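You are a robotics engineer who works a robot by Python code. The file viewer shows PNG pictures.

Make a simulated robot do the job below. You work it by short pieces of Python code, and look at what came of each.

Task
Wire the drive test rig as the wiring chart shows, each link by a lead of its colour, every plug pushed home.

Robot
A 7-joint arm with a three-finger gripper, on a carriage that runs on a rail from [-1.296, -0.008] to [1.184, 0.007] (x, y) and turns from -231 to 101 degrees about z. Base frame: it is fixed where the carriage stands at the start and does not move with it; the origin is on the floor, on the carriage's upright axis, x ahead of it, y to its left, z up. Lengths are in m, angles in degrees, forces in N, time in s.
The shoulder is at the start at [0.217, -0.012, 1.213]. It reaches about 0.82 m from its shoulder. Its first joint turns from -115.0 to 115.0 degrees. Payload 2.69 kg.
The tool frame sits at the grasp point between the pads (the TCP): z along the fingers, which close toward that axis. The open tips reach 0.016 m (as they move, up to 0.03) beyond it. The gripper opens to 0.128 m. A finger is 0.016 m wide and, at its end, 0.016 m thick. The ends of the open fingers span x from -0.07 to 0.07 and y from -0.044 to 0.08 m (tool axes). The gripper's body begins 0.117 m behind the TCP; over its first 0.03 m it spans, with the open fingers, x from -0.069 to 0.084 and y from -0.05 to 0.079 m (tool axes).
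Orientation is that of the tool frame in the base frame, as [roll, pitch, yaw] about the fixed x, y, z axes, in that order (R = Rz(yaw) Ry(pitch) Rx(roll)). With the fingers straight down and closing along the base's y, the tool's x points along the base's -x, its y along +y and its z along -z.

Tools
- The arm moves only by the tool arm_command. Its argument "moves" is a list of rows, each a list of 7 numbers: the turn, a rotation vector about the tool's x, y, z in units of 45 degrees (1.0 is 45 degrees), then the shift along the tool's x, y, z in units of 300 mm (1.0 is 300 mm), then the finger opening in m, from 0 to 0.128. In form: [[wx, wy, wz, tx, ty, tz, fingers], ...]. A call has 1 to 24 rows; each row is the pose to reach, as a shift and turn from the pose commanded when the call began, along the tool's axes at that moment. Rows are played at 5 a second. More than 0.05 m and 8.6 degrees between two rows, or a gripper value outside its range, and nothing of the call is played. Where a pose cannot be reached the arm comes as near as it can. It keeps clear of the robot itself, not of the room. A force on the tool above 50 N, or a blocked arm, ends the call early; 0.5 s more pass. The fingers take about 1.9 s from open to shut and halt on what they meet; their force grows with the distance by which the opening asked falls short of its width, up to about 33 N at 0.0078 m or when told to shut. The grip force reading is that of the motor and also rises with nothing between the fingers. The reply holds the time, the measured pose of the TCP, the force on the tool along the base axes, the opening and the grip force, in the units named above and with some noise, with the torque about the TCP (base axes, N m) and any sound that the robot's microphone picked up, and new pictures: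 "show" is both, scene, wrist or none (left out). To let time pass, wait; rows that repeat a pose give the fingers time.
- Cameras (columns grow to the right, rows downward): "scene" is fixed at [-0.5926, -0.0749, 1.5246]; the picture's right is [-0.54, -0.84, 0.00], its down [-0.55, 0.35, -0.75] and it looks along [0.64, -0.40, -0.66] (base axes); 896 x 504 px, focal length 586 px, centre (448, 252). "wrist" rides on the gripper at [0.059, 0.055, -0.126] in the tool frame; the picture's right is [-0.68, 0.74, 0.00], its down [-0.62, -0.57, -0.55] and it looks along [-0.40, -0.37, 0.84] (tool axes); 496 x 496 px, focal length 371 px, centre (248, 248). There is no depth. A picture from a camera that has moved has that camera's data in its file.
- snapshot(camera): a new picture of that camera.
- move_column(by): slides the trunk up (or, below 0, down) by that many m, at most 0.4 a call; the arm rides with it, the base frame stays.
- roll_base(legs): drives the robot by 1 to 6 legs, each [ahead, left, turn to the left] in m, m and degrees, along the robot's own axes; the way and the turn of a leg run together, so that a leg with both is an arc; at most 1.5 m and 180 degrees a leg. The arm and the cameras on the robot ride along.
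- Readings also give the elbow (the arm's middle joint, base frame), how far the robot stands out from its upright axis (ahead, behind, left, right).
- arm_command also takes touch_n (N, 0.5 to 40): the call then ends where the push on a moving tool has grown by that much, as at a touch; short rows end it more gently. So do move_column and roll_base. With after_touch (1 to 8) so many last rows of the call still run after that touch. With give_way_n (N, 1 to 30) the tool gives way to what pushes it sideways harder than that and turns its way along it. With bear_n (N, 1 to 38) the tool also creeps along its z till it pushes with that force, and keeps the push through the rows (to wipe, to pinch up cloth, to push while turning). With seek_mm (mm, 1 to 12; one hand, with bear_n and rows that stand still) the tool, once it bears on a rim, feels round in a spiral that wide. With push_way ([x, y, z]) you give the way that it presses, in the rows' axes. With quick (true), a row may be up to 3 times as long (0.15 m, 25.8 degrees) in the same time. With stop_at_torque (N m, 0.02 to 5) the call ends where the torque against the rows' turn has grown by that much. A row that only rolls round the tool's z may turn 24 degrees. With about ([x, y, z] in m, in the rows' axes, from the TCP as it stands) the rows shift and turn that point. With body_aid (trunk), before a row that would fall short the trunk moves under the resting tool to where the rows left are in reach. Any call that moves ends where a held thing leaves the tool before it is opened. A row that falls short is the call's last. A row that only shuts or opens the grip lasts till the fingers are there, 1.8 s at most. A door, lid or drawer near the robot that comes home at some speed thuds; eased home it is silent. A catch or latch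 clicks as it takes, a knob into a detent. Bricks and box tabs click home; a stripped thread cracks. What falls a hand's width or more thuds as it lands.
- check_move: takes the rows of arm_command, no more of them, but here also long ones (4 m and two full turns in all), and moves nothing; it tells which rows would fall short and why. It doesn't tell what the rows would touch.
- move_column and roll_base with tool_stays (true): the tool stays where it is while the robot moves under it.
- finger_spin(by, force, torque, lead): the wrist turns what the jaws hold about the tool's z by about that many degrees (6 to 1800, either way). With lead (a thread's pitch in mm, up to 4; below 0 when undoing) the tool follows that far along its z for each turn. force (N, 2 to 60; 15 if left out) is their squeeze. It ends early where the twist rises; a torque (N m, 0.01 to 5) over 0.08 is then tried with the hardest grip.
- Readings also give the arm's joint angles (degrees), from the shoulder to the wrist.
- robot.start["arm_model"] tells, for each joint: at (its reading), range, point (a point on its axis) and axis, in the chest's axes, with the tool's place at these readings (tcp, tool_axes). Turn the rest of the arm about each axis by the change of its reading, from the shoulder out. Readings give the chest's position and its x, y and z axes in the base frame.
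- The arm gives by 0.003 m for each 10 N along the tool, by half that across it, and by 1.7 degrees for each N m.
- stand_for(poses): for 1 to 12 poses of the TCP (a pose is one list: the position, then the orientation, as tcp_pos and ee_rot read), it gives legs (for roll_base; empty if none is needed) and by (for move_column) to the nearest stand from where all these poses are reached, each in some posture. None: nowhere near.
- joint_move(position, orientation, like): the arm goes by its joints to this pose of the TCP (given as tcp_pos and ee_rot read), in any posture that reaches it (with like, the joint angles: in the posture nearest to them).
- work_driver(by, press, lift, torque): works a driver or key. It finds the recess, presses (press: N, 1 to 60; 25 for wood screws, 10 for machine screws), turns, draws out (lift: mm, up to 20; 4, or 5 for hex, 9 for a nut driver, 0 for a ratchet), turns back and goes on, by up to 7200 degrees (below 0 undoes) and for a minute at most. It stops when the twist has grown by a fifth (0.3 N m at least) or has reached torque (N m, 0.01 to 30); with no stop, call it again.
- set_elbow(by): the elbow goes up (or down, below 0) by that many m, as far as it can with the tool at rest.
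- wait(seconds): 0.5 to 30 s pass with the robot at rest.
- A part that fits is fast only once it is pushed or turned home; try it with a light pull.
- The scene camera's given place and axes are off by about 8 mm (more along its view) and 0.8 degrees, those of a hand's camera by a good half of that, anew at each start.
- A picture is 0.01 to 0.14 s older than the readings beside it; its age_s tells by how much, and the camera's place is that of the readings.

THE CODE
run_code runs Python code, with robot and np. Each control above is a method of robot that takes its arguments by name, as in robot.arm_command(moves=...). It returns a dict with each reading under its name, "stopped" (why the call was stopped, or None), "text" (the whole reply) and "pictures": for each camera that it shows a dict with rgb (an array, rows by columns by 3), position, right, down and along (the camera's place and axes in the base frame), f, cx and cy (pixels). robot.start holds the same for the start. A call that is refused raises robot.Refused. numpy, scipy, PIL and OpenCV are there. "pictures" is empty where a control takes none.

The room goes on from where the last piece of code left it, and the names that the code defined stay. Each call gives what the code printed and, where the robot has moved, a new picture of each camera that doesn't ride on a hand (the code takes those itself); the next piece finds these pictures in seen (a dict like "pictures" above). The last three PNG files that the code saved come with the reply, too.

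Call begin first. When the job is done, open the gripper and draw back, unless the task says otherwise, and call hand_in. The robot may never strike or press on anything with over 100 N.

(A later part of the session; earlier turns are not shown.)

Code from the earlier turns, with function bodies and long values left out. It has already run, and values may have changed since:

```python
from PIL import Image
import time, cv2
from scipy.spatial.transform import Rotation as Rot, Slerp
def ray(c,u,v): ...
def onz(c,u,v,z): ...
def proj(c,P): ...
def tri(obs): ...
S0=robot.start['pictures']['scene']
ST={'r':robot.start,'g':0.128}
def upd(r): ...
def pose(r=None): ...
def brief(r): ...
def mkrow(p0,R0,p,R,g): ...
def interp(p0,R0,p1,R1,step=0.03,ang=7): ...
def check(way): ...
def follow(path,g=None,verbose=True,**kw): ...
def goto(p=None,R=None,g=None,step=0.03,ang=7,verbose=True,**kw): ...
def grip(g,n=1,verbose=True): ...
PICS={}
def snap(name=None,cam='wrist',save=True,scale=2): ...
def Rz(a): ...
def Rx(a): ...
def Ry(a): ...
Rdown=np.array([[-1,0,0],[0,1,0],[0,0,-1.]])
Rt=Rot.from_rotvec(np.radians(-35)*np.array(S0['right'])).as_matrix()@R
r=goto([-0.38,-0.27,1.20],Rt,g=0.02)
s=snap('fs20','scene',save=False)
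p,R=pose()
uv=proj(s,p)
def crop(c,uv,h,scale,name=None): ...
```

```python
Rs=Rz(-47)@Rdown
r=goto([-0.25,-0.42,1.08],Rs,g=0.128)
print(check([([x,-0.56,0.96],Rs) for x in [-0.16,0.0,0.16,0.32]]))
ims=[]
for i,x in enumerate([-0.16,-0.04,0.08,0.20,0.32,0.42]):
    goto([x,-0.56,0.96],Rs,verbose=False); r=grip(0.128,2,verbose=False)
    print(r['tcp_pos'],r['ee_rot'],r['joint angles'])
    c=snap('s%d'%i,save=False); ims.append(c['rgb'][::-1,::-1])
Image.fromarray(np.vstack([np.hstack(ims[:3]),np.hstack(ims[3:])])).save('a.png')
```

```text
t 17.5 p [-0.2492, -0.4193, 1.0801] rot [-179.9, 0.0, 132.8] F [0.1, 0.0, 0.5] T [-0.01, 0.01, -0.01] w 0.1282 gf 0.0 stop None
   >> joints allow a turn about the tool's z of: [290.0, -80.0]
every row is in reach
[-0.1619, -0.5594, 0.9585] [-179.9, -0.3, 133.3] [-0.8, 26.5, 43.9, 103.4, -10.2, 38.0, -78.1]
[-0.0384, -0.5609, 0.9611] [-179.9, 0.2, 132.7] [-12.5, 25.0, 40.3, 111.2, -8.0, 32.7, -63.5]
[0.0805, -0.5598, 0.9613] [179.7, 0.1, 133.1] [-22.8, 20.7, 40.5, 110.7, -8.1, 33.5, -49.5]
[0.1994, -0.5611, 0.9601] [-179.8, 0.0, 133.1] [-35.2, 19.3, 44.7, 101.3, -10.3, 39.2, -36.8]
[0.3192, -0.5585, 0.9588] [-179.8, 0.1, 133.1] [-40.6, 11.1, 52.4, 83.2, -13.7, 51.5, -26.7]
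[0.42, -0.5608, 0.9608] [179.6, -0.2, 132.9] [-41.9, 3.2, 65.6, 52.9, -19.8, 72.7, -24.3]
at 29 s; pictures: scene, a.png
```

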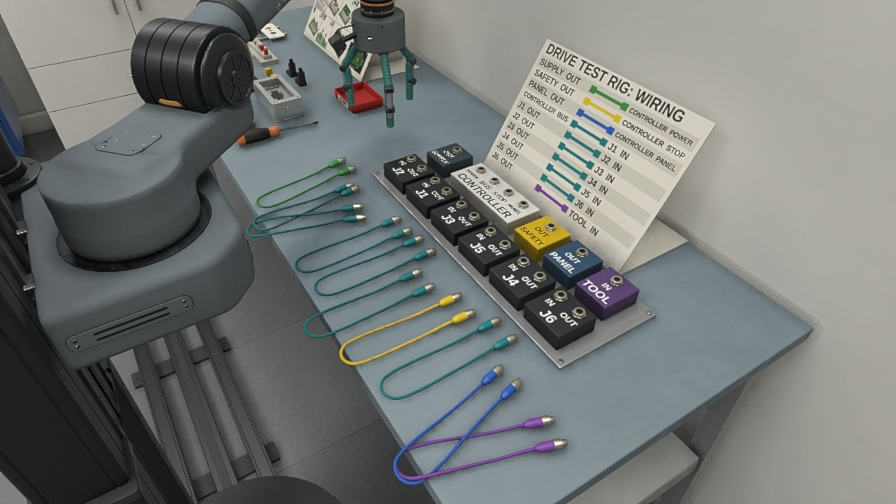

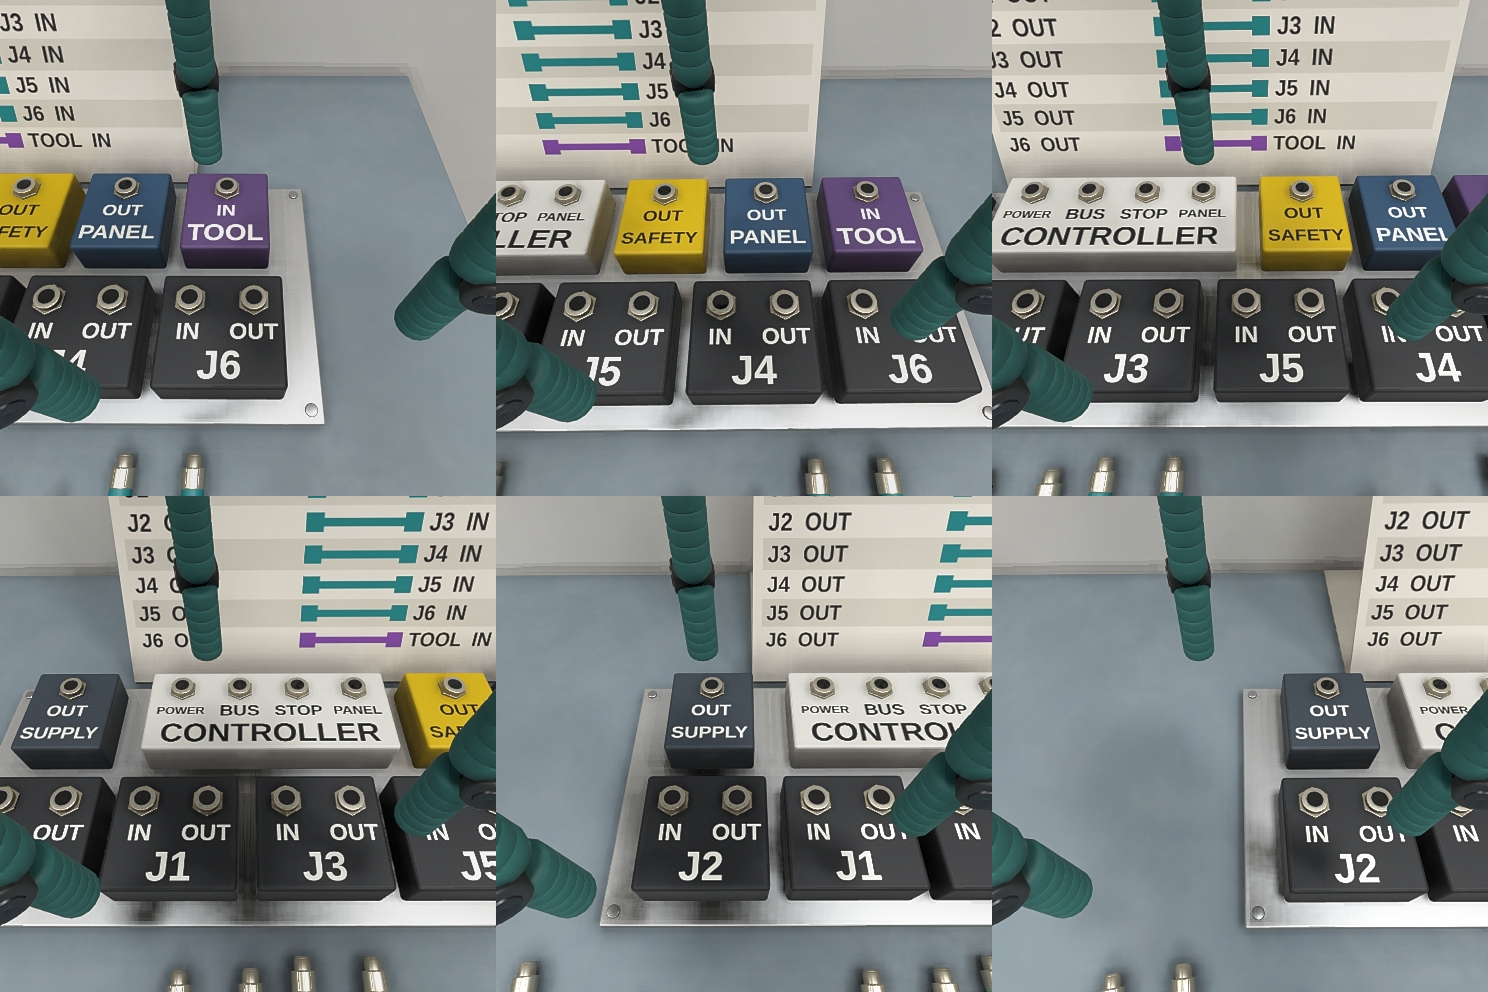

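```python
views=[([0.30,-0.58,0.93],Rz(-47)@Rdown),
       ([0.26,-0.60,0.94],Rz(20)@Rdown),
       ([0.28,-0.60,0.95],Rz(-110)@Rdown),
       ([0.26,-0.60,0.95],Rz(-160)@Rdown),
       ([0.20,-0.60,0.94],Rz(-100)@Rdown),
       ([0.15,-0.60,0.92],Rz(-47)@Rdown),
       ([0.05,-0.60,0.92],Rx(15)@Rz(-47)@Rdown),
       ([-0.05,-0.60,0.92],Rx(15)@Rz(0)@Rdown),
       ([-0.12,-0.60,0.92],Rz(-47)@Rdown),
       ([-0.12,-0.60,0.94],Rz(-130)@Rdown)]
print(check(views))
for p,R in views: print(R[:,2])
```

```text
every row is in reach
[ 0.  0. -1.]
[ 0.  0. -1.]
[ 0.  0. -1.]
[ 0.  0. -1.]
[ 0.  0. -1.]
[ 0.  0. -1.]
[ 0.      0.2588 -0.9659]
[ 0.      0.2588 -0.9659]
[ 0.  0. -1.]
[ 0.  0. -1.]
at 29 s; pictures: scene
```

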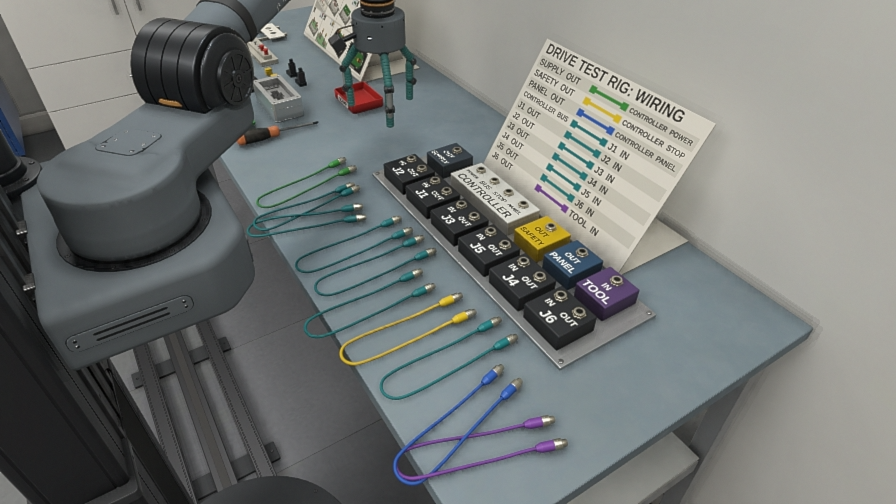

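```python
def rr(c,u,v): return (c,495-u,495-v)
print('J6 label left',tri([rr(PICS['s4'],272,144),rr(PICS['s3'],143,144),rr(PICS['s5'],376,143)]))
print('J3 label',tri([rr(PICS['s4'],272,57),rr(PICS['s3'],133,59),rr(PICS['s5'],387,56)]))
for uv in [(548,39),(484,163)]:
    o,d=ray(S0,*uv); 
    for x in [0.31,0.32]: print(uv,o+d*(x-o[0])/d[0])
views[6]=([0.05,-0.60,0.92],Rx(-15)@Rz(-47)@Rdown)
views[7]=([-0.05,-0.60,0.92],Rx(-15)@Rz(0)@Rdown)
ims=[]
for i,(p,R) in enumerate(views):
    goto(p,R,verbose=False); r=grip(0.128,2,verbose=False)
    print(r['tcp_pos'],r['ee_rot'],r['joint angles'],r['stopped'])
    c=snap('t%d'%i,save=False); ims.append(c['rgb'][::-1,::-1])
Image.fromarray(np.vstack([np.hstack(ims[:3]),np.hstack(ims[3:6]),np.hstack(ims[6:9])])).save('a.png')
```

```text
J6 label left (array([ 0.2986, -0.753 ,  0.8462]), [array([0.8, 0.1]), array([-0.4, -0.2]), array([-0.5,  0.1])])
J3 label (array([ 0.3   , -0.7929,  0.9071]), [array([ 0. , -0.8]), array([0.1, 1.1]), array([ 0. , -0.3])])
(548, 39) [ 0.31   -0.8935  1.0629]
(548, 39) [ 0.32   -0.9026  1.0578]
(484, 163) [ 0.31   -0.7445  0.814 ]
(484, 163) [ 0.32   -0.7519  0.8061]
[0.3011, -0.5785, 0.9304] [-179.9, 0.0, 133.0] [-36.7, 9.4, 57.5, 80.2, -13.1, 49.3, -28.2] None
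[0.2593, -0.6009, 0.939] [-179.8, -0.3, -160.2] [-23.9, -1.9, 55.8, 81.3, -13.4, 49.7, -96.4] None
[0.2796, -0.5994, 0.9493] [180.0, -0.1, 70.0] [-41.2, 19.1, 57.0, 74.5, -15.1, 56.7, 27.2] None
[0.2589, -0.6004, 0.9504] [179.9, -0.3, 20.1] [-48.5, 31.1, 57.2, 73.8, -14.7, 57.1, 72.1] None
[0.2, -0.6, 0.9398] [-179.8, 0.0, 80.1] [-38.8, 25.4, 53.4, 85.6, -12.8, 47.7, 11.3] None
[0.1517, -0.5998, 0.9202] [-179.8, 0.2, 132.8] [-31.8, 22.7, 53.7, 92.3, -10.2, 39.3, -43.5] None
[0.0493, -0.6016, 0.9194] [-169.8, 10.5, 134.1] [-24.8, 28.1, 45.8, 118.0, 20.9, 2.0, -68.0] None
[-0.0501, -0.5999, 0.9192] [-164.8, 0.2, -180.0] [-35.7, 59.0, 49.5, 106.4, 27.8, 13.7, -146.4] None
[-0.1201, -0.5996, 0.9216] [-180.0, 0.1, 132.8] [-17.1, 40.7, 54.7, 88.2, -11.1, 42.9, -77.1] None
[-0.1194, -0.599, 0.94] [180.0, -0.3, 50.0] [-26.6, 52.6, 56.2, 80.1, -13.3, 51.3, 0.6] None
at 57 s; pictures: scene, a.png
```

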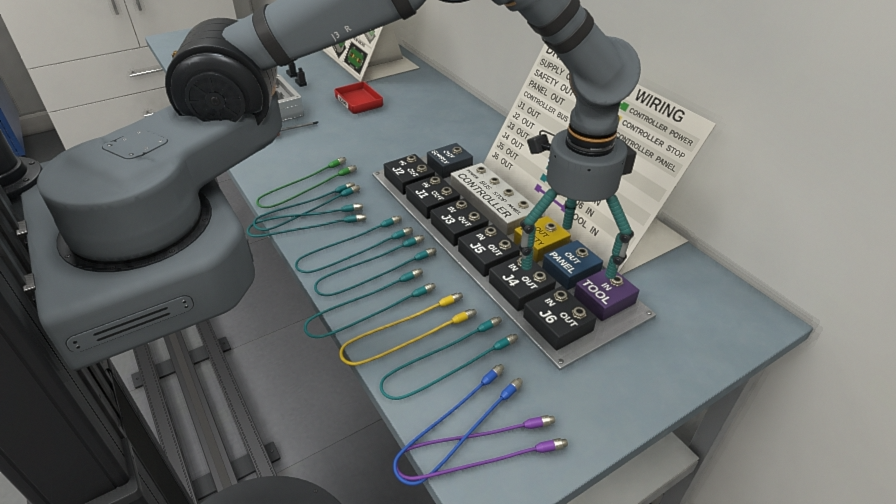

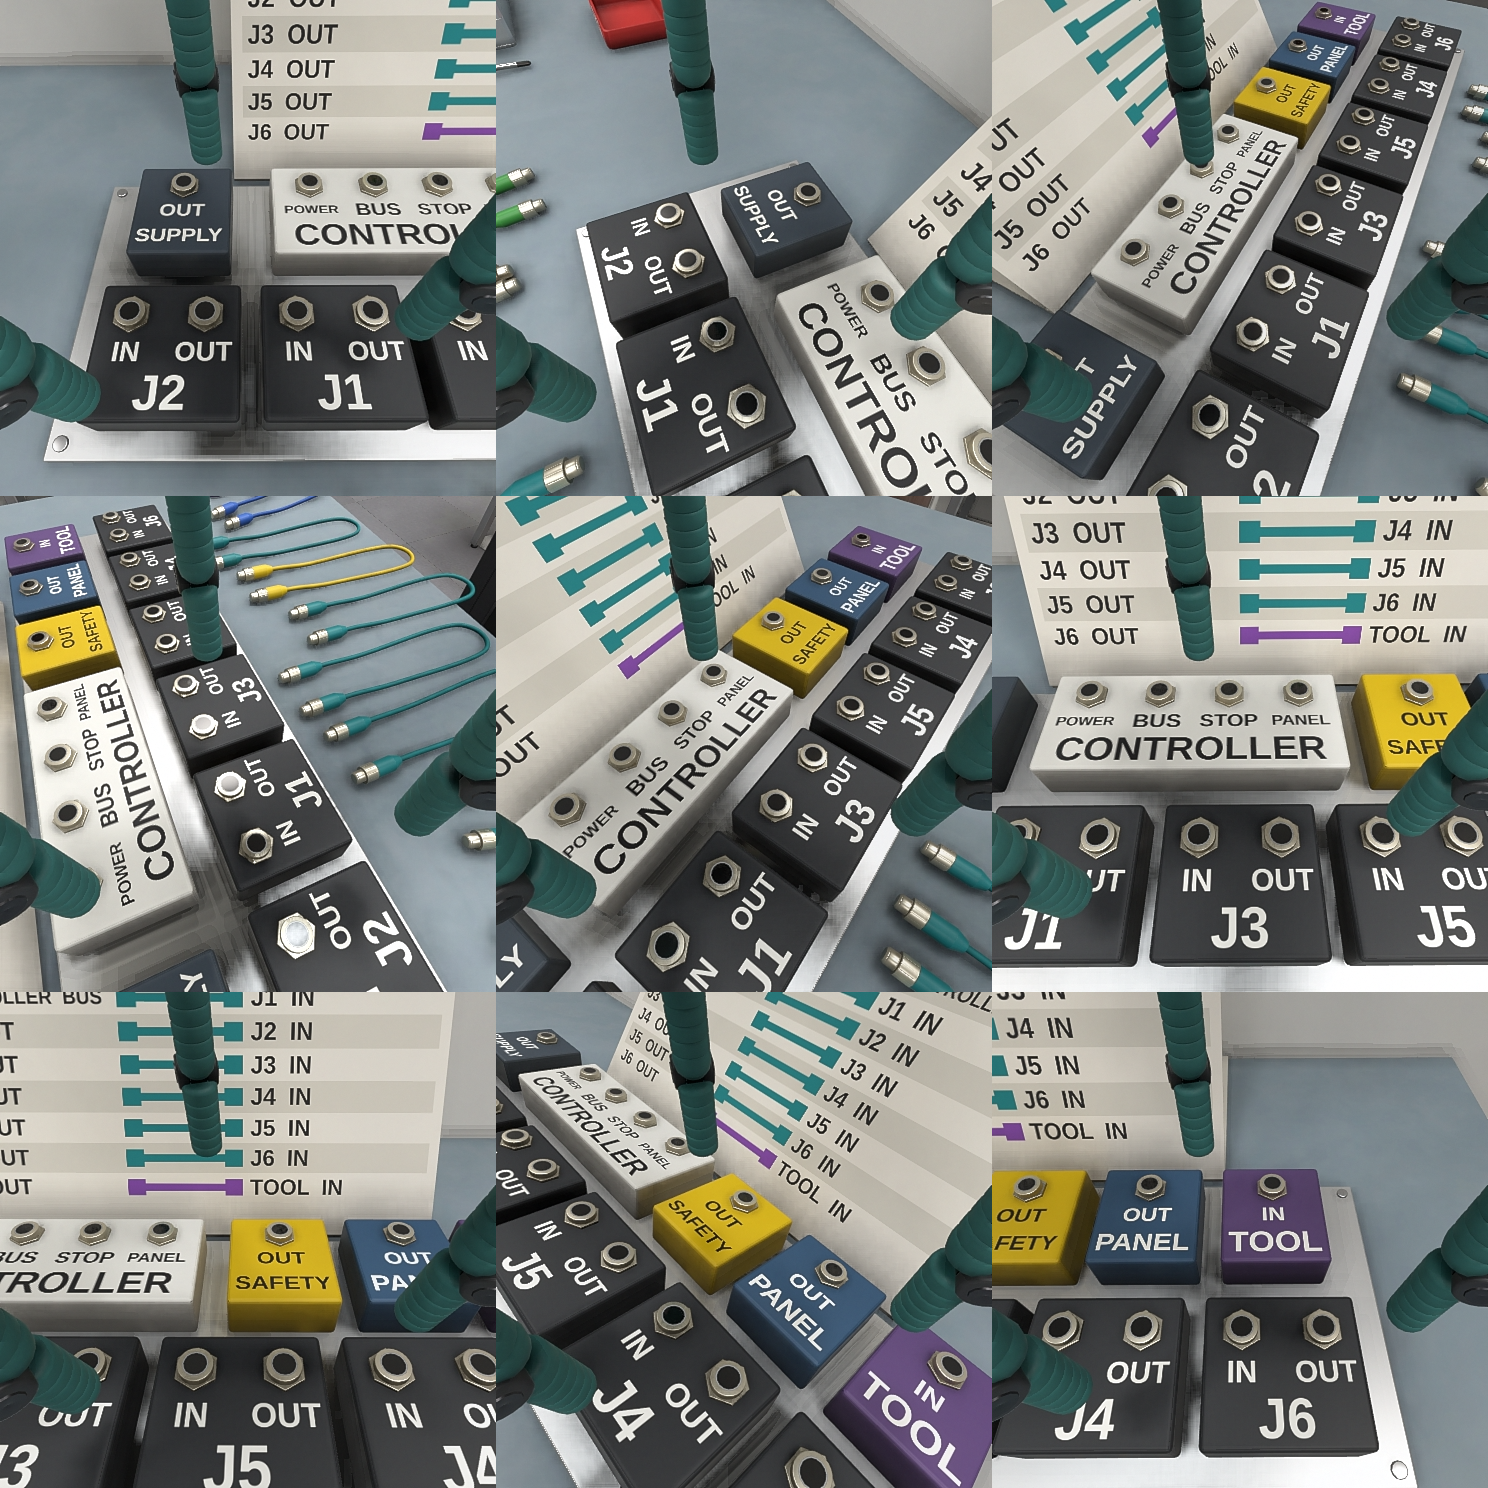

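```python
from scipy.optimize import least_squares
from scipy import ndimage as ndi
init={'SUPPLY':('s4',216,189),'J2I':('s4',177,301),'J2O':('s4',240,301),'J1I':('s4',319,301),'J1O':('s3',207,302),
'POWER':('s3',182,190),'BUS':('s3',239,190),'STOP':('s3',297,189),'CPANEL':('s3',355,189),'J3I':('s3',286,301),'J3O':('s3',349,301),
'J5I':('s2',254,299),'J5O':('s2',317,299),'SAFETY':('s1',168,191),'PANEL':('s1',270,190),'TOOL':('s0',226,185),'J4I':('s1',225,301),'J4O':('s1',288,301),'J6I':('s0',190,297),'J6O':('s0',254,297)}
SK={k:onz(PICS[n],495-u,495-v,0.848) for k,(n,u,v) in init.items()}
def blob(c,P,rad=0.0055,search=6):
    uv=proj(c,P); dist=np.linalg.norm(P-c['position'])
    if (P-c['position'])@c['along']<0.05: return None
    rp=c['f']*rad/dist
    h=int(rp*1.6+search)
    u,v=int(round(uv[0])),int(round(uv[1]))
    if u-h<0 or v-h<0 or u+h>=c['rgb'].shape[1] or v+h>=c['rgb'].shape[0]: return None
    pa=c['rgb'][v-h:v+h+1,u-h:u+h+1].astype(np.float32)
    K=4
    g=cv2.resize(pa.mean(2),None,fx=K,fy=K,interpolation=cv2.INTER_CUBIC)
    lab,n=ndi.label(g<95)
    # expected area
    th=np.linspace(0,2*np.pi,24,endpoint=False)
    ell=proj(c,P+rad*np.stack([np.cos(th),np.sin(th),0*th],1))
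    A=cv2.contourArea(ell.astype(np.float32))
    best=None
    for i in range(1,n+1):
        m=lab==i
        if m[0].any() or m[-1].any() or m[:,0].any() or m[:,-1].any(): continue
        a=m.sum()/K/K
        if not 0.6<a/A<1.4: continue
        ys,xs=np.nonzero(m)
        hull=cv2.contourArea(cv2.convexHull(np.stack([xs,ys],1).astype(np.int32)))
        if m.sum()/hull<0.95: continue
        q=np.array([(xs.mean()+0.5)/K-0.5+u-h,(ys.mean()+0.5)/K-0.5+v-h])
        d=np.linalg.norm(q-uv)
        if d<search*1.5 and (best is None or d<best[1]): best=(q,d,a/A)
    return best
names=['s%d'%i for i in range(6)]+['t%d'%i for i in range(10)]
def camR(c): return np.stack([c['right'],c['down'],c['along']],1)
CAL=np.zeros(7)
def fix(c,cal=None):
    cal=CAL if cal is None else cal
    Rc=camR(c); R2=Rc@Rot.from_rotvec(cal[3:6]).as_matrix()
    d=dict(c); d['position']=c['position']+Rc@cal[:3]; d['right'],d['down'],d['along']=R2.T; d['f']=c['f']*(1+cal[6]); d['cx']=c['cx']-0.5; d['cy']=c['cy']-0.5
    return d
keys=list(SK)
for it,search in enumerate([10,6,4]):
    obs=[]
    for n in names:
        for k in keys:
            b=blob(fix(PICS[n]),SK[k],search=search)
            if b: obs.append((n,k,b[0],b[2]))
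    def res(x):
        cams={n:fix(PICS[n],x[:7]) for n in names}
        X=x[7:].reshape(-1,3)
        return np.concatenate([proj(cams[n],X[keys.index(k)])-q for n,k,q,a in obs]+[[x[6]*300]])
    sol=least_squares(res,np.r_[CAL,np.concatenate([SK[k] for k in keys])],loss='soft_l1',x_scale=0.001)
    CAL=sol.x[:7]; SK={k:sol.x[7+3*i:10+3*i] for i,k in enumerate(keys)}
    print(len(obs),np.sqrt(np.mean(sol.fun**2)),CAL,np.median([o[3] for o in obs]))
for k in keys: print(k,SK[k],sum(o[1]==k for o in obs))
e=sol.fun[:-1].reshape(-1,2)
for n in names: print(n,e[[o[0]==n for o in obs]].mean(0),e[[o[0]==n for o in obs]].std(0))
```

```text
143 0.7576792065765706 [-0.0052 -0.0019  0.0119 -0.0044  0.0006  0.0047 -0.0016] 1.1168258401371955
153 0.7496999326784644 [-0.0051 -0.0017  0.0115 -0.0042 -0.0002  0.0043 -0.0011] 1.0540625331611704
155 0.747410555986539 [-0.005  -0.0017  0.0114 -0.0042 -0.0004  0.0044 -0.0011] 1.0539629643764215
SUPPLY [ 0.3424 -0.695   0.8461] 6
J2I [ 0.3638 -0.5923  0.8463] 4
J2O [ 0.3202 -0.5926  0.8457] 6
J1I [ 0.2663 -0.593   0.8463] 7
J1O [ 0.2226 -0.5932  0.8458] 8
POWER [ 0.2499 -0.6957  0.8459] 10
BUS [ 0.2021 -0.6961  0.8459] 11
STOP [ 0.154  -0.6963  0.8461] 10
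CPANEL [ 0.1061 -0.6968  0.8459] 9
J3I [ 0.1684 -0.5936  0.8455] 6
J3O [ 0.1244 -0.5938  0.8455] 6
J5I [ 0.0705 -0.5941  0.8458] 8
J5O [ 0.0264 -0.5943  0.8459] 8
SAFETY [ 0.023  -0.6973  0.8459] 11
PANEL [-0.0619 -0.6979  0.8461] 9
TOOL [-0.1467 -0.6981  0.8461] 8
J4I [-0.0276 -0.5946  0.846 ] 8
J4O [-0.0713 -0.5948  0.8461] 8
J6I [-0.125  -0.5953  0.8462] 6
J6O [-0.1686 -0.5954  0.8465] 6
s0 [0.4537 0.9457] [0.2487 0.1876]
s1 [-0.3191  0.1312] [0.3699 0.1888]
s2 [ 1.1355 -0.7388] [0.3797 0.2098]
s3 [0.4713 0.3304] [0.1925 0.1504]
s4 [0.4903 0.727 ] [0.4062 0.3712]
s5 [0.6561 2.0429] [0.4643 0.5433]
t0 [-0.1647 -1.0397] [0.3089 0.3126]
t1 [-0.1252 -1.4869] [0.3429 0.1701]
t2 [-0.5358  0.2863] [0.2118 0.4343]
t3 [-0.1006 -0.4251] [0.1749 0.1978]
t4 [-0.1909 -0.2546] [0.2075 0.3251]
t5 [-0.8642  1.2199] [0.4258 0.489 ]
t6 [0.2739 0.1181] [0.206  0.1899]
t7 [0.2458 0.0534] [0.2957 0.2206]
t8 [-1.2889 -0.9283] [0.3215 0.2102]
t9 [1.9425 0.4797] [0.1531 0.3569]
at 57 s; pictures: none, as the robot has not moved
```

```python
# camera straight down: tool leans away by 33 deg
al=np.array([-0.4037,-0.3721,0.8358])
Rcd=Rx(33.3)@Rz(-47.3)@Rdown
print(Rcd@al)
Rcd2=Rx(-33.3)@Rz(-47.3+180)@Rdown   # camera on the far side, hand leaning to the robot
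print(Rcd2@al,Rcd2[:,2])
V=[([-0.10,-0.55,0.97],Rz(-47)@Rdown),
   ([-0.05,-0.58,0.93],Ry(35)@Rz(-137)@Rdown),
   ([0.05,-0.56,0.96],Rz(-47)@Rdown),
   ([0.15,-0.58,0.93],Ry(-35)@Rz(43)@Rdown),
   ([0.15,-0.55,0.95],Rx(25)@Rz(-47)@Rdown)]
for p,R in V: print(R[:,2],R@al)
print(check(V))
```

```text
[ 0.0003 -0.     -1.    ]
[-0.0003  0.     -1.    ] [ 0.     -0.549  -0.8358]
[ 0.  0. -1.] [ 0.0032 -0.549  -0.8358]
[-0.5736  0.     -0.8192] [-0.9291 -0.0032 -0.3697]
[ 0.  0. -1.] [ 0.0032 -0.549  -0.8358]
[ 0.5736  0.     -0.8192] [ 0.9291  0.0032 -0.3697]
[ 0.      0.4226 -0.9063] [ 0.0032 -0.1444 -0.9895]
every row is in reach
at 57 s; pictures: scene
```

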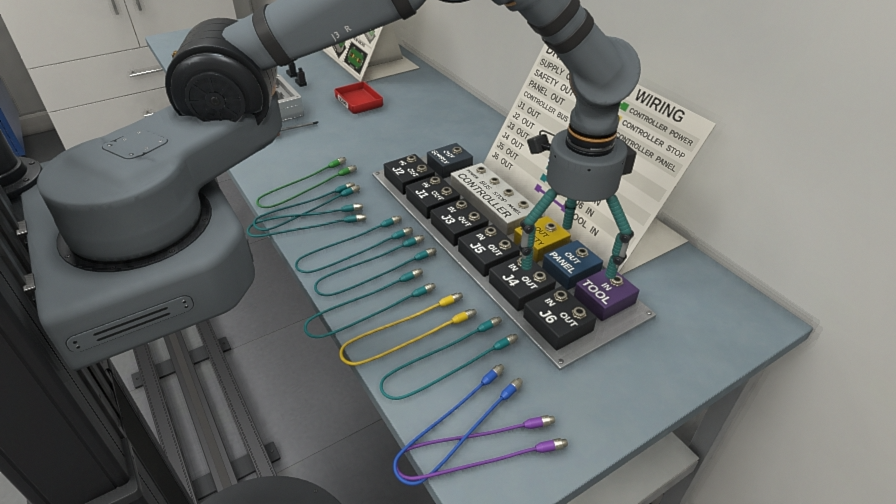

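```python
V=[([-0.02,-0.58,0.94],Ry(-45)@Rz(-137)@Rdown),
   ([0.10,-0.62,0.93],Rx(-45)@Rz(-227)@Rdown),
   ([0.25,-0.62,0.93],Rx(-55)@Rz(-227)@Rdown)]
print(check(V))
ims=[]
for i,(p,R) in enumerate(V):
    goto(p,R,verbose=False); r=grip(0.128,2,verbose=False)
    print(r['tcp_pos'],r['ee_rot'],r['joint angles'],r['stopped'])
    c=snap('u%d'%i,save=False); ims.append(c['rgb'])
Image.fromarray(np.hstack(ims)).save('a.png')
```

```text
would fall short: row 3 (row 3: joint 5 at its end (1 is at the shoulder); short by 0.106 m and 8.0 degrees; another posture of the arm reaches the last pose; with body_aid the robot looks for a place from which the rows are in reach)
[-0.0199, -0.5807, 0.9384] [145.8, -31.1, 52.7] [-10.3, 44.6, 68.0, 77.0, 15.2, 82.0, -35.8] None
[0.0992, -0.6187, 0.9302] [145.4, -31.1, -36.6] [-82.6, 92.4, 58.3, 109.6, 157.6, 38.6, -49.6] None
FELL SHORT 0.1059091119781485
[0.1441, -0.6192, 0.9311] [143.0, -32.9, -35.4] [-74.4, 76.3, 64.0, 115.4, 163.3, 55.1, -57.6] None
at 65 s; pictures: scene, a.png
```

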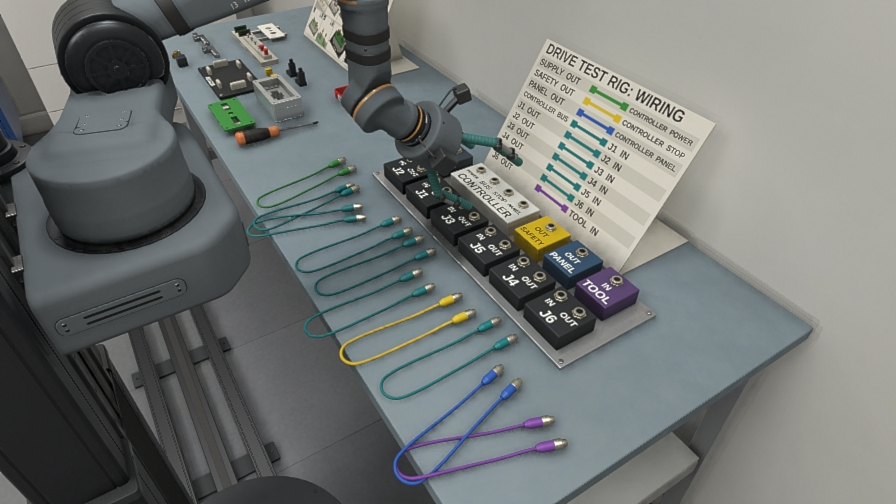

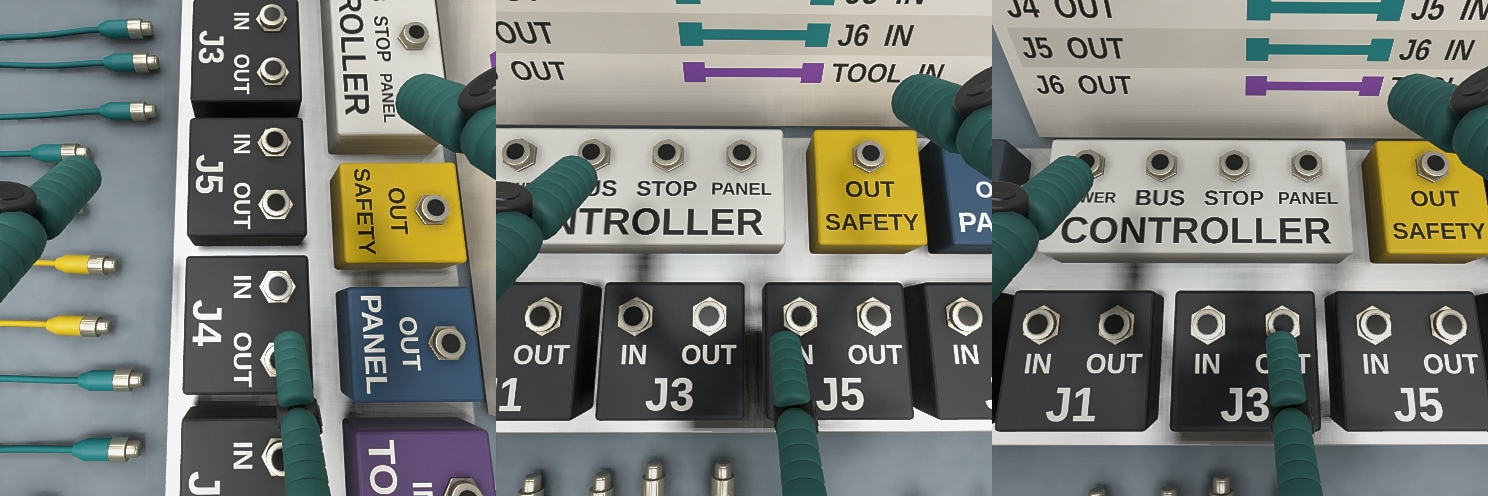

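```python
names+=['u0','u1','u2']
for it,search in enumerate([10,6,4]):
    obs=[]
    for n in names:
        for k in keys:
            b=blob(fix(PICS[n]),SK[k],search=search)
            if b: obs.append((n,k,b[0],b[2]))
    sol=least_squares(res,np.r_[CAL,np.concatenate([SK[k] for k in keys])],loss='soft_l1',x_scale=0.001)
    CAL=sol.x[:7]; SK={k:sol.x[7+3*i:10+3*i] for i,k in enumerate(keys)}
    print(len(obs),np.sqrt(np.mean(sol.fun**2)),CAL,np.median([o[3] for o in obs]))
for k in keys: print(k,SK[k],sum(o[1]==k for o in obs))
e=sol.fun[:-1].reshape(-1,2)
for n in names: print(n,e[[o[0]==n for o in obs]].mean(0),e[[o[0]==n for o in obs]].std(0))
AM=robot.start['arm_model']
Q0=np.array(AM['at']);AX=np.array(AM['axis']);AX/=np.linalg.norm(AX,axis=1)[:,None];PT=np.array(AM['point']);LIM=np.array(AM['range'])
TCP0=np.array(AM['tcp']);RT0=Rot.from_matrix(np.array(AM['tool_axes']).T).as_matrix()
def chest(r=None):
    r=r or ST['r']; return np.array(r['chest position']),Rot.from_matrix(np.array(r['chest axes']).T).as_matrix()
def rod(a,t):
    K=np.array([[0,-a[2],a[1]],[a[2],0,-a[0]],[-a[1],a[0],0]]); return np.eye(3)+np.sin(t)*K+(1-np.cos(t))*K@K
def fk(q,ch=None,full=False):
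    t,R=ch or chest(); pts=[];axs=[]
    for i in range(7):
        pts.append(t+R@PT[i]); axs.append(R@AX[i])
        Ri=rod(AX[i],np.radians(q[i]-Q0[i])); t=t+R@(PT[i]-Ri@PT[i]); R=R@Ri
    if full: return t+R@TCP0,R@RT0,np.array(pts),np.array(axs)
    return t+R@TCP0,R@RT0
p,R=fk(ST['r']['joint angles']); print(p,Rot.from_matrix(R).as_euler('xyz',degrees=True),ST['r']['tcp_pos'],ST['r']['ee_rot'])
```

```text
178 0.7673406183353455 [-0.0057 -0.0007  0.0103 -0.0038  0.0007  0.0044 -0.0019] 1.0560120961025397
180 0.7689412039252687 [-0.0057 -0.0006  0.0103 -0.0036  0.0007  0.0043 -0.0019] 1.0570741606104894
183 0.7659576080508446 [-0.0057 -0.0006  0.0103 -0.0037  0.0005  0.0042 -0.0019] 1.0576405311465829
SUPPLY [ 0.3421 -0.6949  0.8479] 6
J2I [ 0.3634 -0.5925  0.8479] 4
J2O [ 0.3198 -0.5926  0.8474] 6
J1I [ 0.2658 -0.5929  0.8475] 8
J1O [ 0.222  -0.5933  0.8471] 10
POWER [ 0.2496 -0.6957  0.8476] 11
BUS [ 0.2017 -0.6961  0.8474] 13
STOP [ 0.1536 -0.6963  0.8476] 13
CPANEL [ 0.1057 -0.6967  0.8475] 11
J3I [ 0.1679 -0.5934  0.8472] 9
J3O [ 0.1241 -0.5938  0.8472] 8
J5I [ 0.07   -0.5939  0.8475] 11
J5O [ 0.026  -0.5942  0.8475] 11
SAFETY [ 0.0227 -0.6972  0.8475] 14
PANEL [-0.0622 -0.6977  0.8477] 10
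TOOL [-0.1469 -0.6981  0.8477] 8
J4I [-0.0279 -0.5947  0.8475] 10
J4O [-0.0715 -0.5948  0.8477] 8
J6I [-0.1254 -0.5954  0.8477] 6
J6O [-0.1689 -0.5954  0.848 ] 6
s0 [0.4711 0.7721] [0.2207 0.152 ]
s1 [-0.3087 -0.0428] [0.446  0.1839]
s2 [ 1.0315 -0.9317] [0.2621 0.2518]
s3 [0.3652 0.1557] [0.1992 0.0994]
s4 [0.4478 0.5853] [0.3711 0.3213]
s5 [0.5998 2.0385] [0.4346 0.5572]
t0 [-0.1733 -1.2353] [0.3382 0.4111]
t1 [ 0.2106 -2.2539] [0.2832 0.5161]
t2 [-0.4137  0.4848] [0.2283 0.4975]
t3 [ 0.1753 -0.2648] [0.3412 0.1532]
t4 [-0.1053 -0.0649] [0.2216 0.21  ]
t5 [-0.9265  0.9211] [0.4662 0.4306]
t6 [0.3075 0.3709] [0.38   0.2724]
t7 [ 0.0485 -0.0999] [0.3918 0.225 ]
t8 [-1.128  -1.1804] [0.3402 0.18  ]
t9 [2.5284 0.6996] [0.3036 0.3939]
u0 [ 0.1097 -0.1174] [0.1903 0.2052]
u1 [-0.0056  0.7233] [0.1328 0.2372]
u2 [-0.7153 -0.5434] [0.2067 0.1779]
[ 0.1448 -0.6197  0.9315] [143.0193 -32.8243 -35.2485] [0.1441, -0.6192, 0.9311] [143.0, -32.9, -35.4]
at 65 s; pictures: none, as the robot has not moved
```

```python
def toolcam(c):
    p,R=c['pose']; f=fix(c)
    d=dict(f); d['position']=R.T@(f['position']-p)
    for k in('right','down','along'): d[k]=R.T@f[k]
    return d
for n in ['s0','s1','t3','u1','g15']:
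    tc=toolcam(PICS[n]); print(tc['position'],tc['along'],tc['right'])
def circ(ctr,ax,rad,n=32):
    ax=np.array(ax,float);ax/=np.linalg.norm(ax); a=np.cross(ax,[0.3,0.5,0.8]);a/=np.linalg.norm(a);b=np.cross(ax,a)
    th=np.linspace(0,2*np.pi,n,endpoint=False); return np.array(ctr)+rad*(np.outer(np.cos(th),a)+np.outer(np.sin(th),b))
def big(c,K): return cv2.resize(np.ascontiguousarray(c['rgb']),None,fx=K,fy=K,interpolation=cv2.INTER_CUBIC)
def poly(img,uv,K,col=(255,0,0),closed=True):
    cv2.polylines(img,[np.round(((uv+0.5)*K-0.5)*16).astype(np.int32)],closed,col,1,cv2.LINE_AA,4)
FD=np.array([[0,1,0],[np.cos(np.pi/6),-0.5,0],[-np.cos(np.pi/6),-0.5,0]])
def drawfingers(img,tc,w,zt,K):
    for d in FD:
        for z in (zt,zt-0.015):
            poly(img,proj(tc,circ(d*(w/2+0.008)+[0,0,z],[0,0,1],0.008)),K)
ims=[]
for n,w,zt in [('s0',0.128,0.016),('g20',0.0197,0.028)]:
    img=big(PICS[n],3); drawfingers(img,toolcam(PICS[n]),w,zt,3); ims.append(img)
Image.fromarray(ims[0][100:1300]).save('a.png');Image.fromarray(ims[1][400:1000,450:1050]).resize((1200,1200)).save('b.png')
```

```text
[ 0.0582  0.048  -0.1168] [-0.4078 -0.3726  0.8335] [-0.6796  0.7335 -0.0047]
[ 0.06    0.0468 -0.1179] [-0.4082 -0.3718  0.8338] [-0.6788  0.7343 -0.0049]
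[ 0.0601  0.0478 -0.1183] [-0.4068 -0.3719  0.8344] [-0.6784  0.7347 -0.0033]
[ 0.0598  0.0477 -0.117 ] [-0.4071 -0.3728  0.8338] [-0.6794  0.7338 -0.0037]
[ 0.0596  0.0447 -0.1183] [-0.4083 -0.3712  0.834 ] [-0.6773  0.7356 -0.0041]
at 65 s; pictures: a.png, b.png
```

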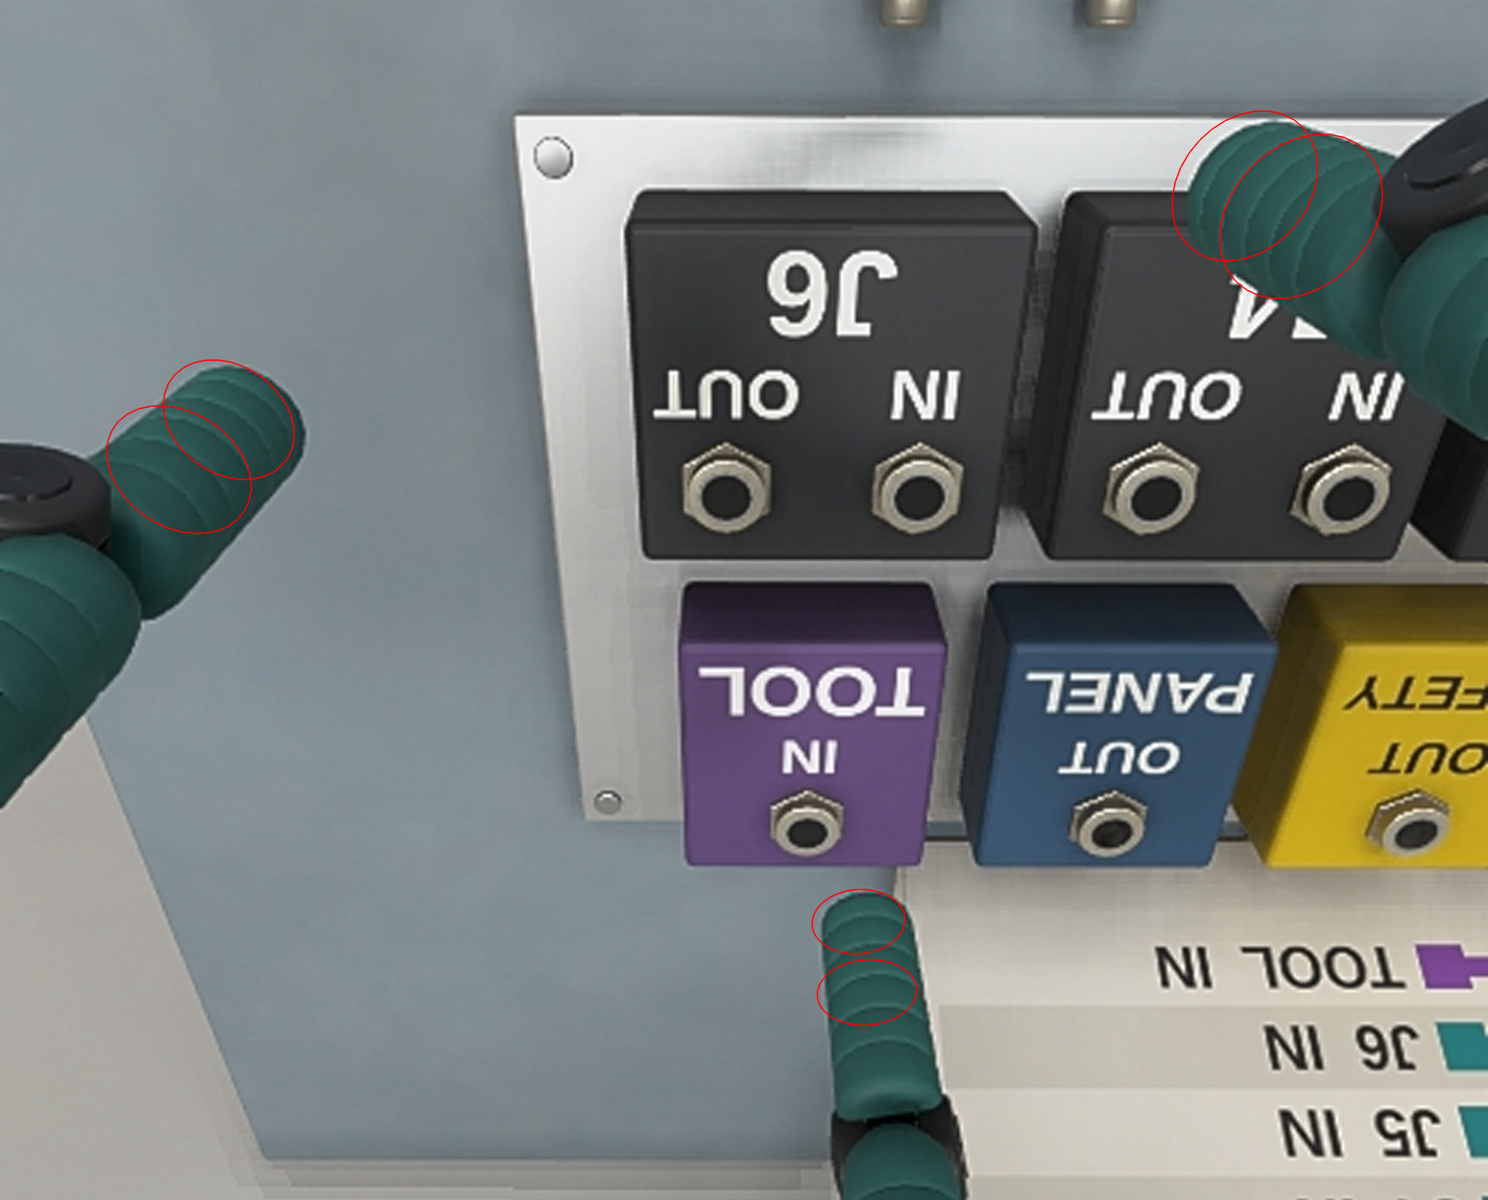

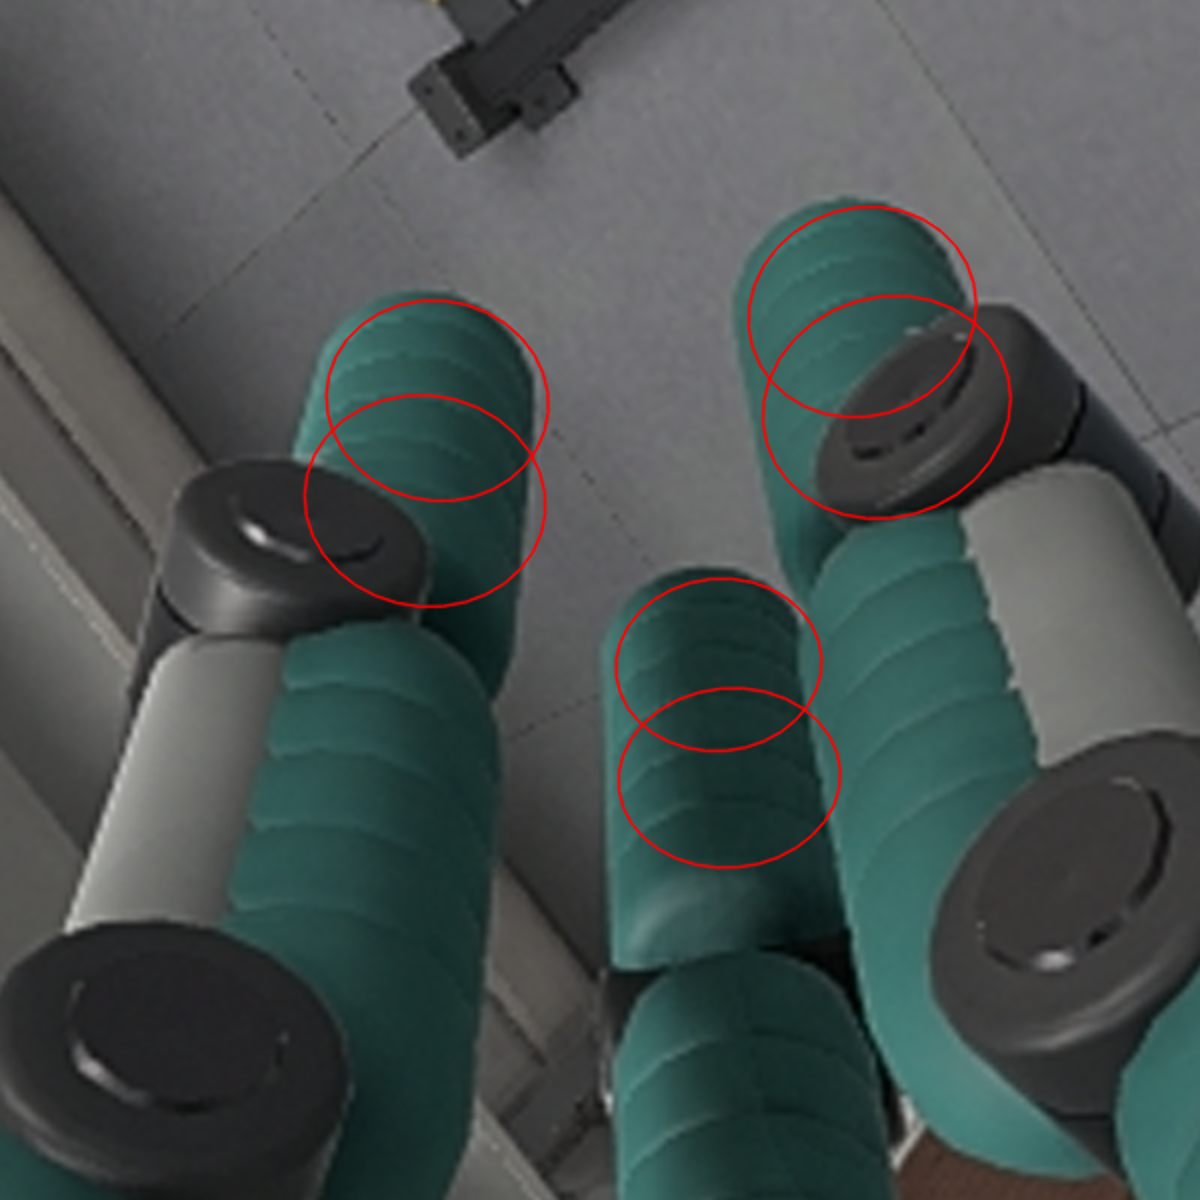

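```python
alln=[n for n in PICS if PICS[n]['rgb'].shape[1]==496]
def rawtool(c):
    p,R=c['pose']; return R.T@(c['position']-p),R.T@camR(c)
Ps=np.array([rawtool(PICS[n])[0] for n in alln]);Rs_=Rot.from_matrix([rawtool(PICS[n])[1] for n in alln])
CP=Ps.mean(0);CR=Rs_.mean().as_matrix()
print(CP,Ps.std(0),np.degrees((Rs_.mean().inv()*Rs_).as_rotvec().std(0)))
def fromtcp(c):
    p,R=c['pose']; d=dict(c); d['position']=p+R@CP; d['right'],d['down'],d['along']=(R@CR).T; return d
P2={n:fromtcp(PICS[n]) for n in names}
def res2(x):
    cams={n:fix(P2[n],x[:7]) for n in names}
    X=x[7:].reshape(-1,3)
    return np.concatenate([proj(cams[n],X[keys.index(k)])-q for n,k,q,a in obs]+[[x[6]*300]])
sol2=least_squares(res2,sol.x,loss='soft_l1',x_scale=0.001)
print(np.sqrt(np.mean(sol2.fun**2)),sol2.x[:7])
TC=dict(position=CP,right=CR[:,0],down=CR[:,1],along=CR[:,2],f=PICS['s0']['f'],cx=248.,cy=248.)
TCf=fix(TC);print(TCf)
ims=[]
for n,w,zt in [('s0',0.128,0.016),('g20',0.0197,0.028)]:
    img=big(PICS[n],3); drawfingers(img,TCf,w,zt,3); ims.append(img)
Image.fromarray(ims[0][100:1300]).save('a.png');Image.fromarray(ims[1][400:1000,450:1050]).resize((1200,1200)).save('b.png')
```

```text
[ 0.0595  0.0544 -0.1267] [0.0007 0.0012 0.0008] [0.0567 0.0763 0.0797]
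0.9701121576684543 [-0.0054 -0.0012  0.009  -0.0054  0.0013  0.0032  0.0005]
{'position': array([ 0.0595,  0.0467, -0.1178]), 'right': array([-0.6786,  0.7345, -0.0033]), 'down': array([-0.6113, -0.5672, -0.552 ]), 'along': array([-0.4073, -0.3725,  0.8339]), 'f': np.float64(369.98801899448364), 'cx': 247.5, 'cy': 247.5}
at 65 s; pictures: a.png, b.png
```

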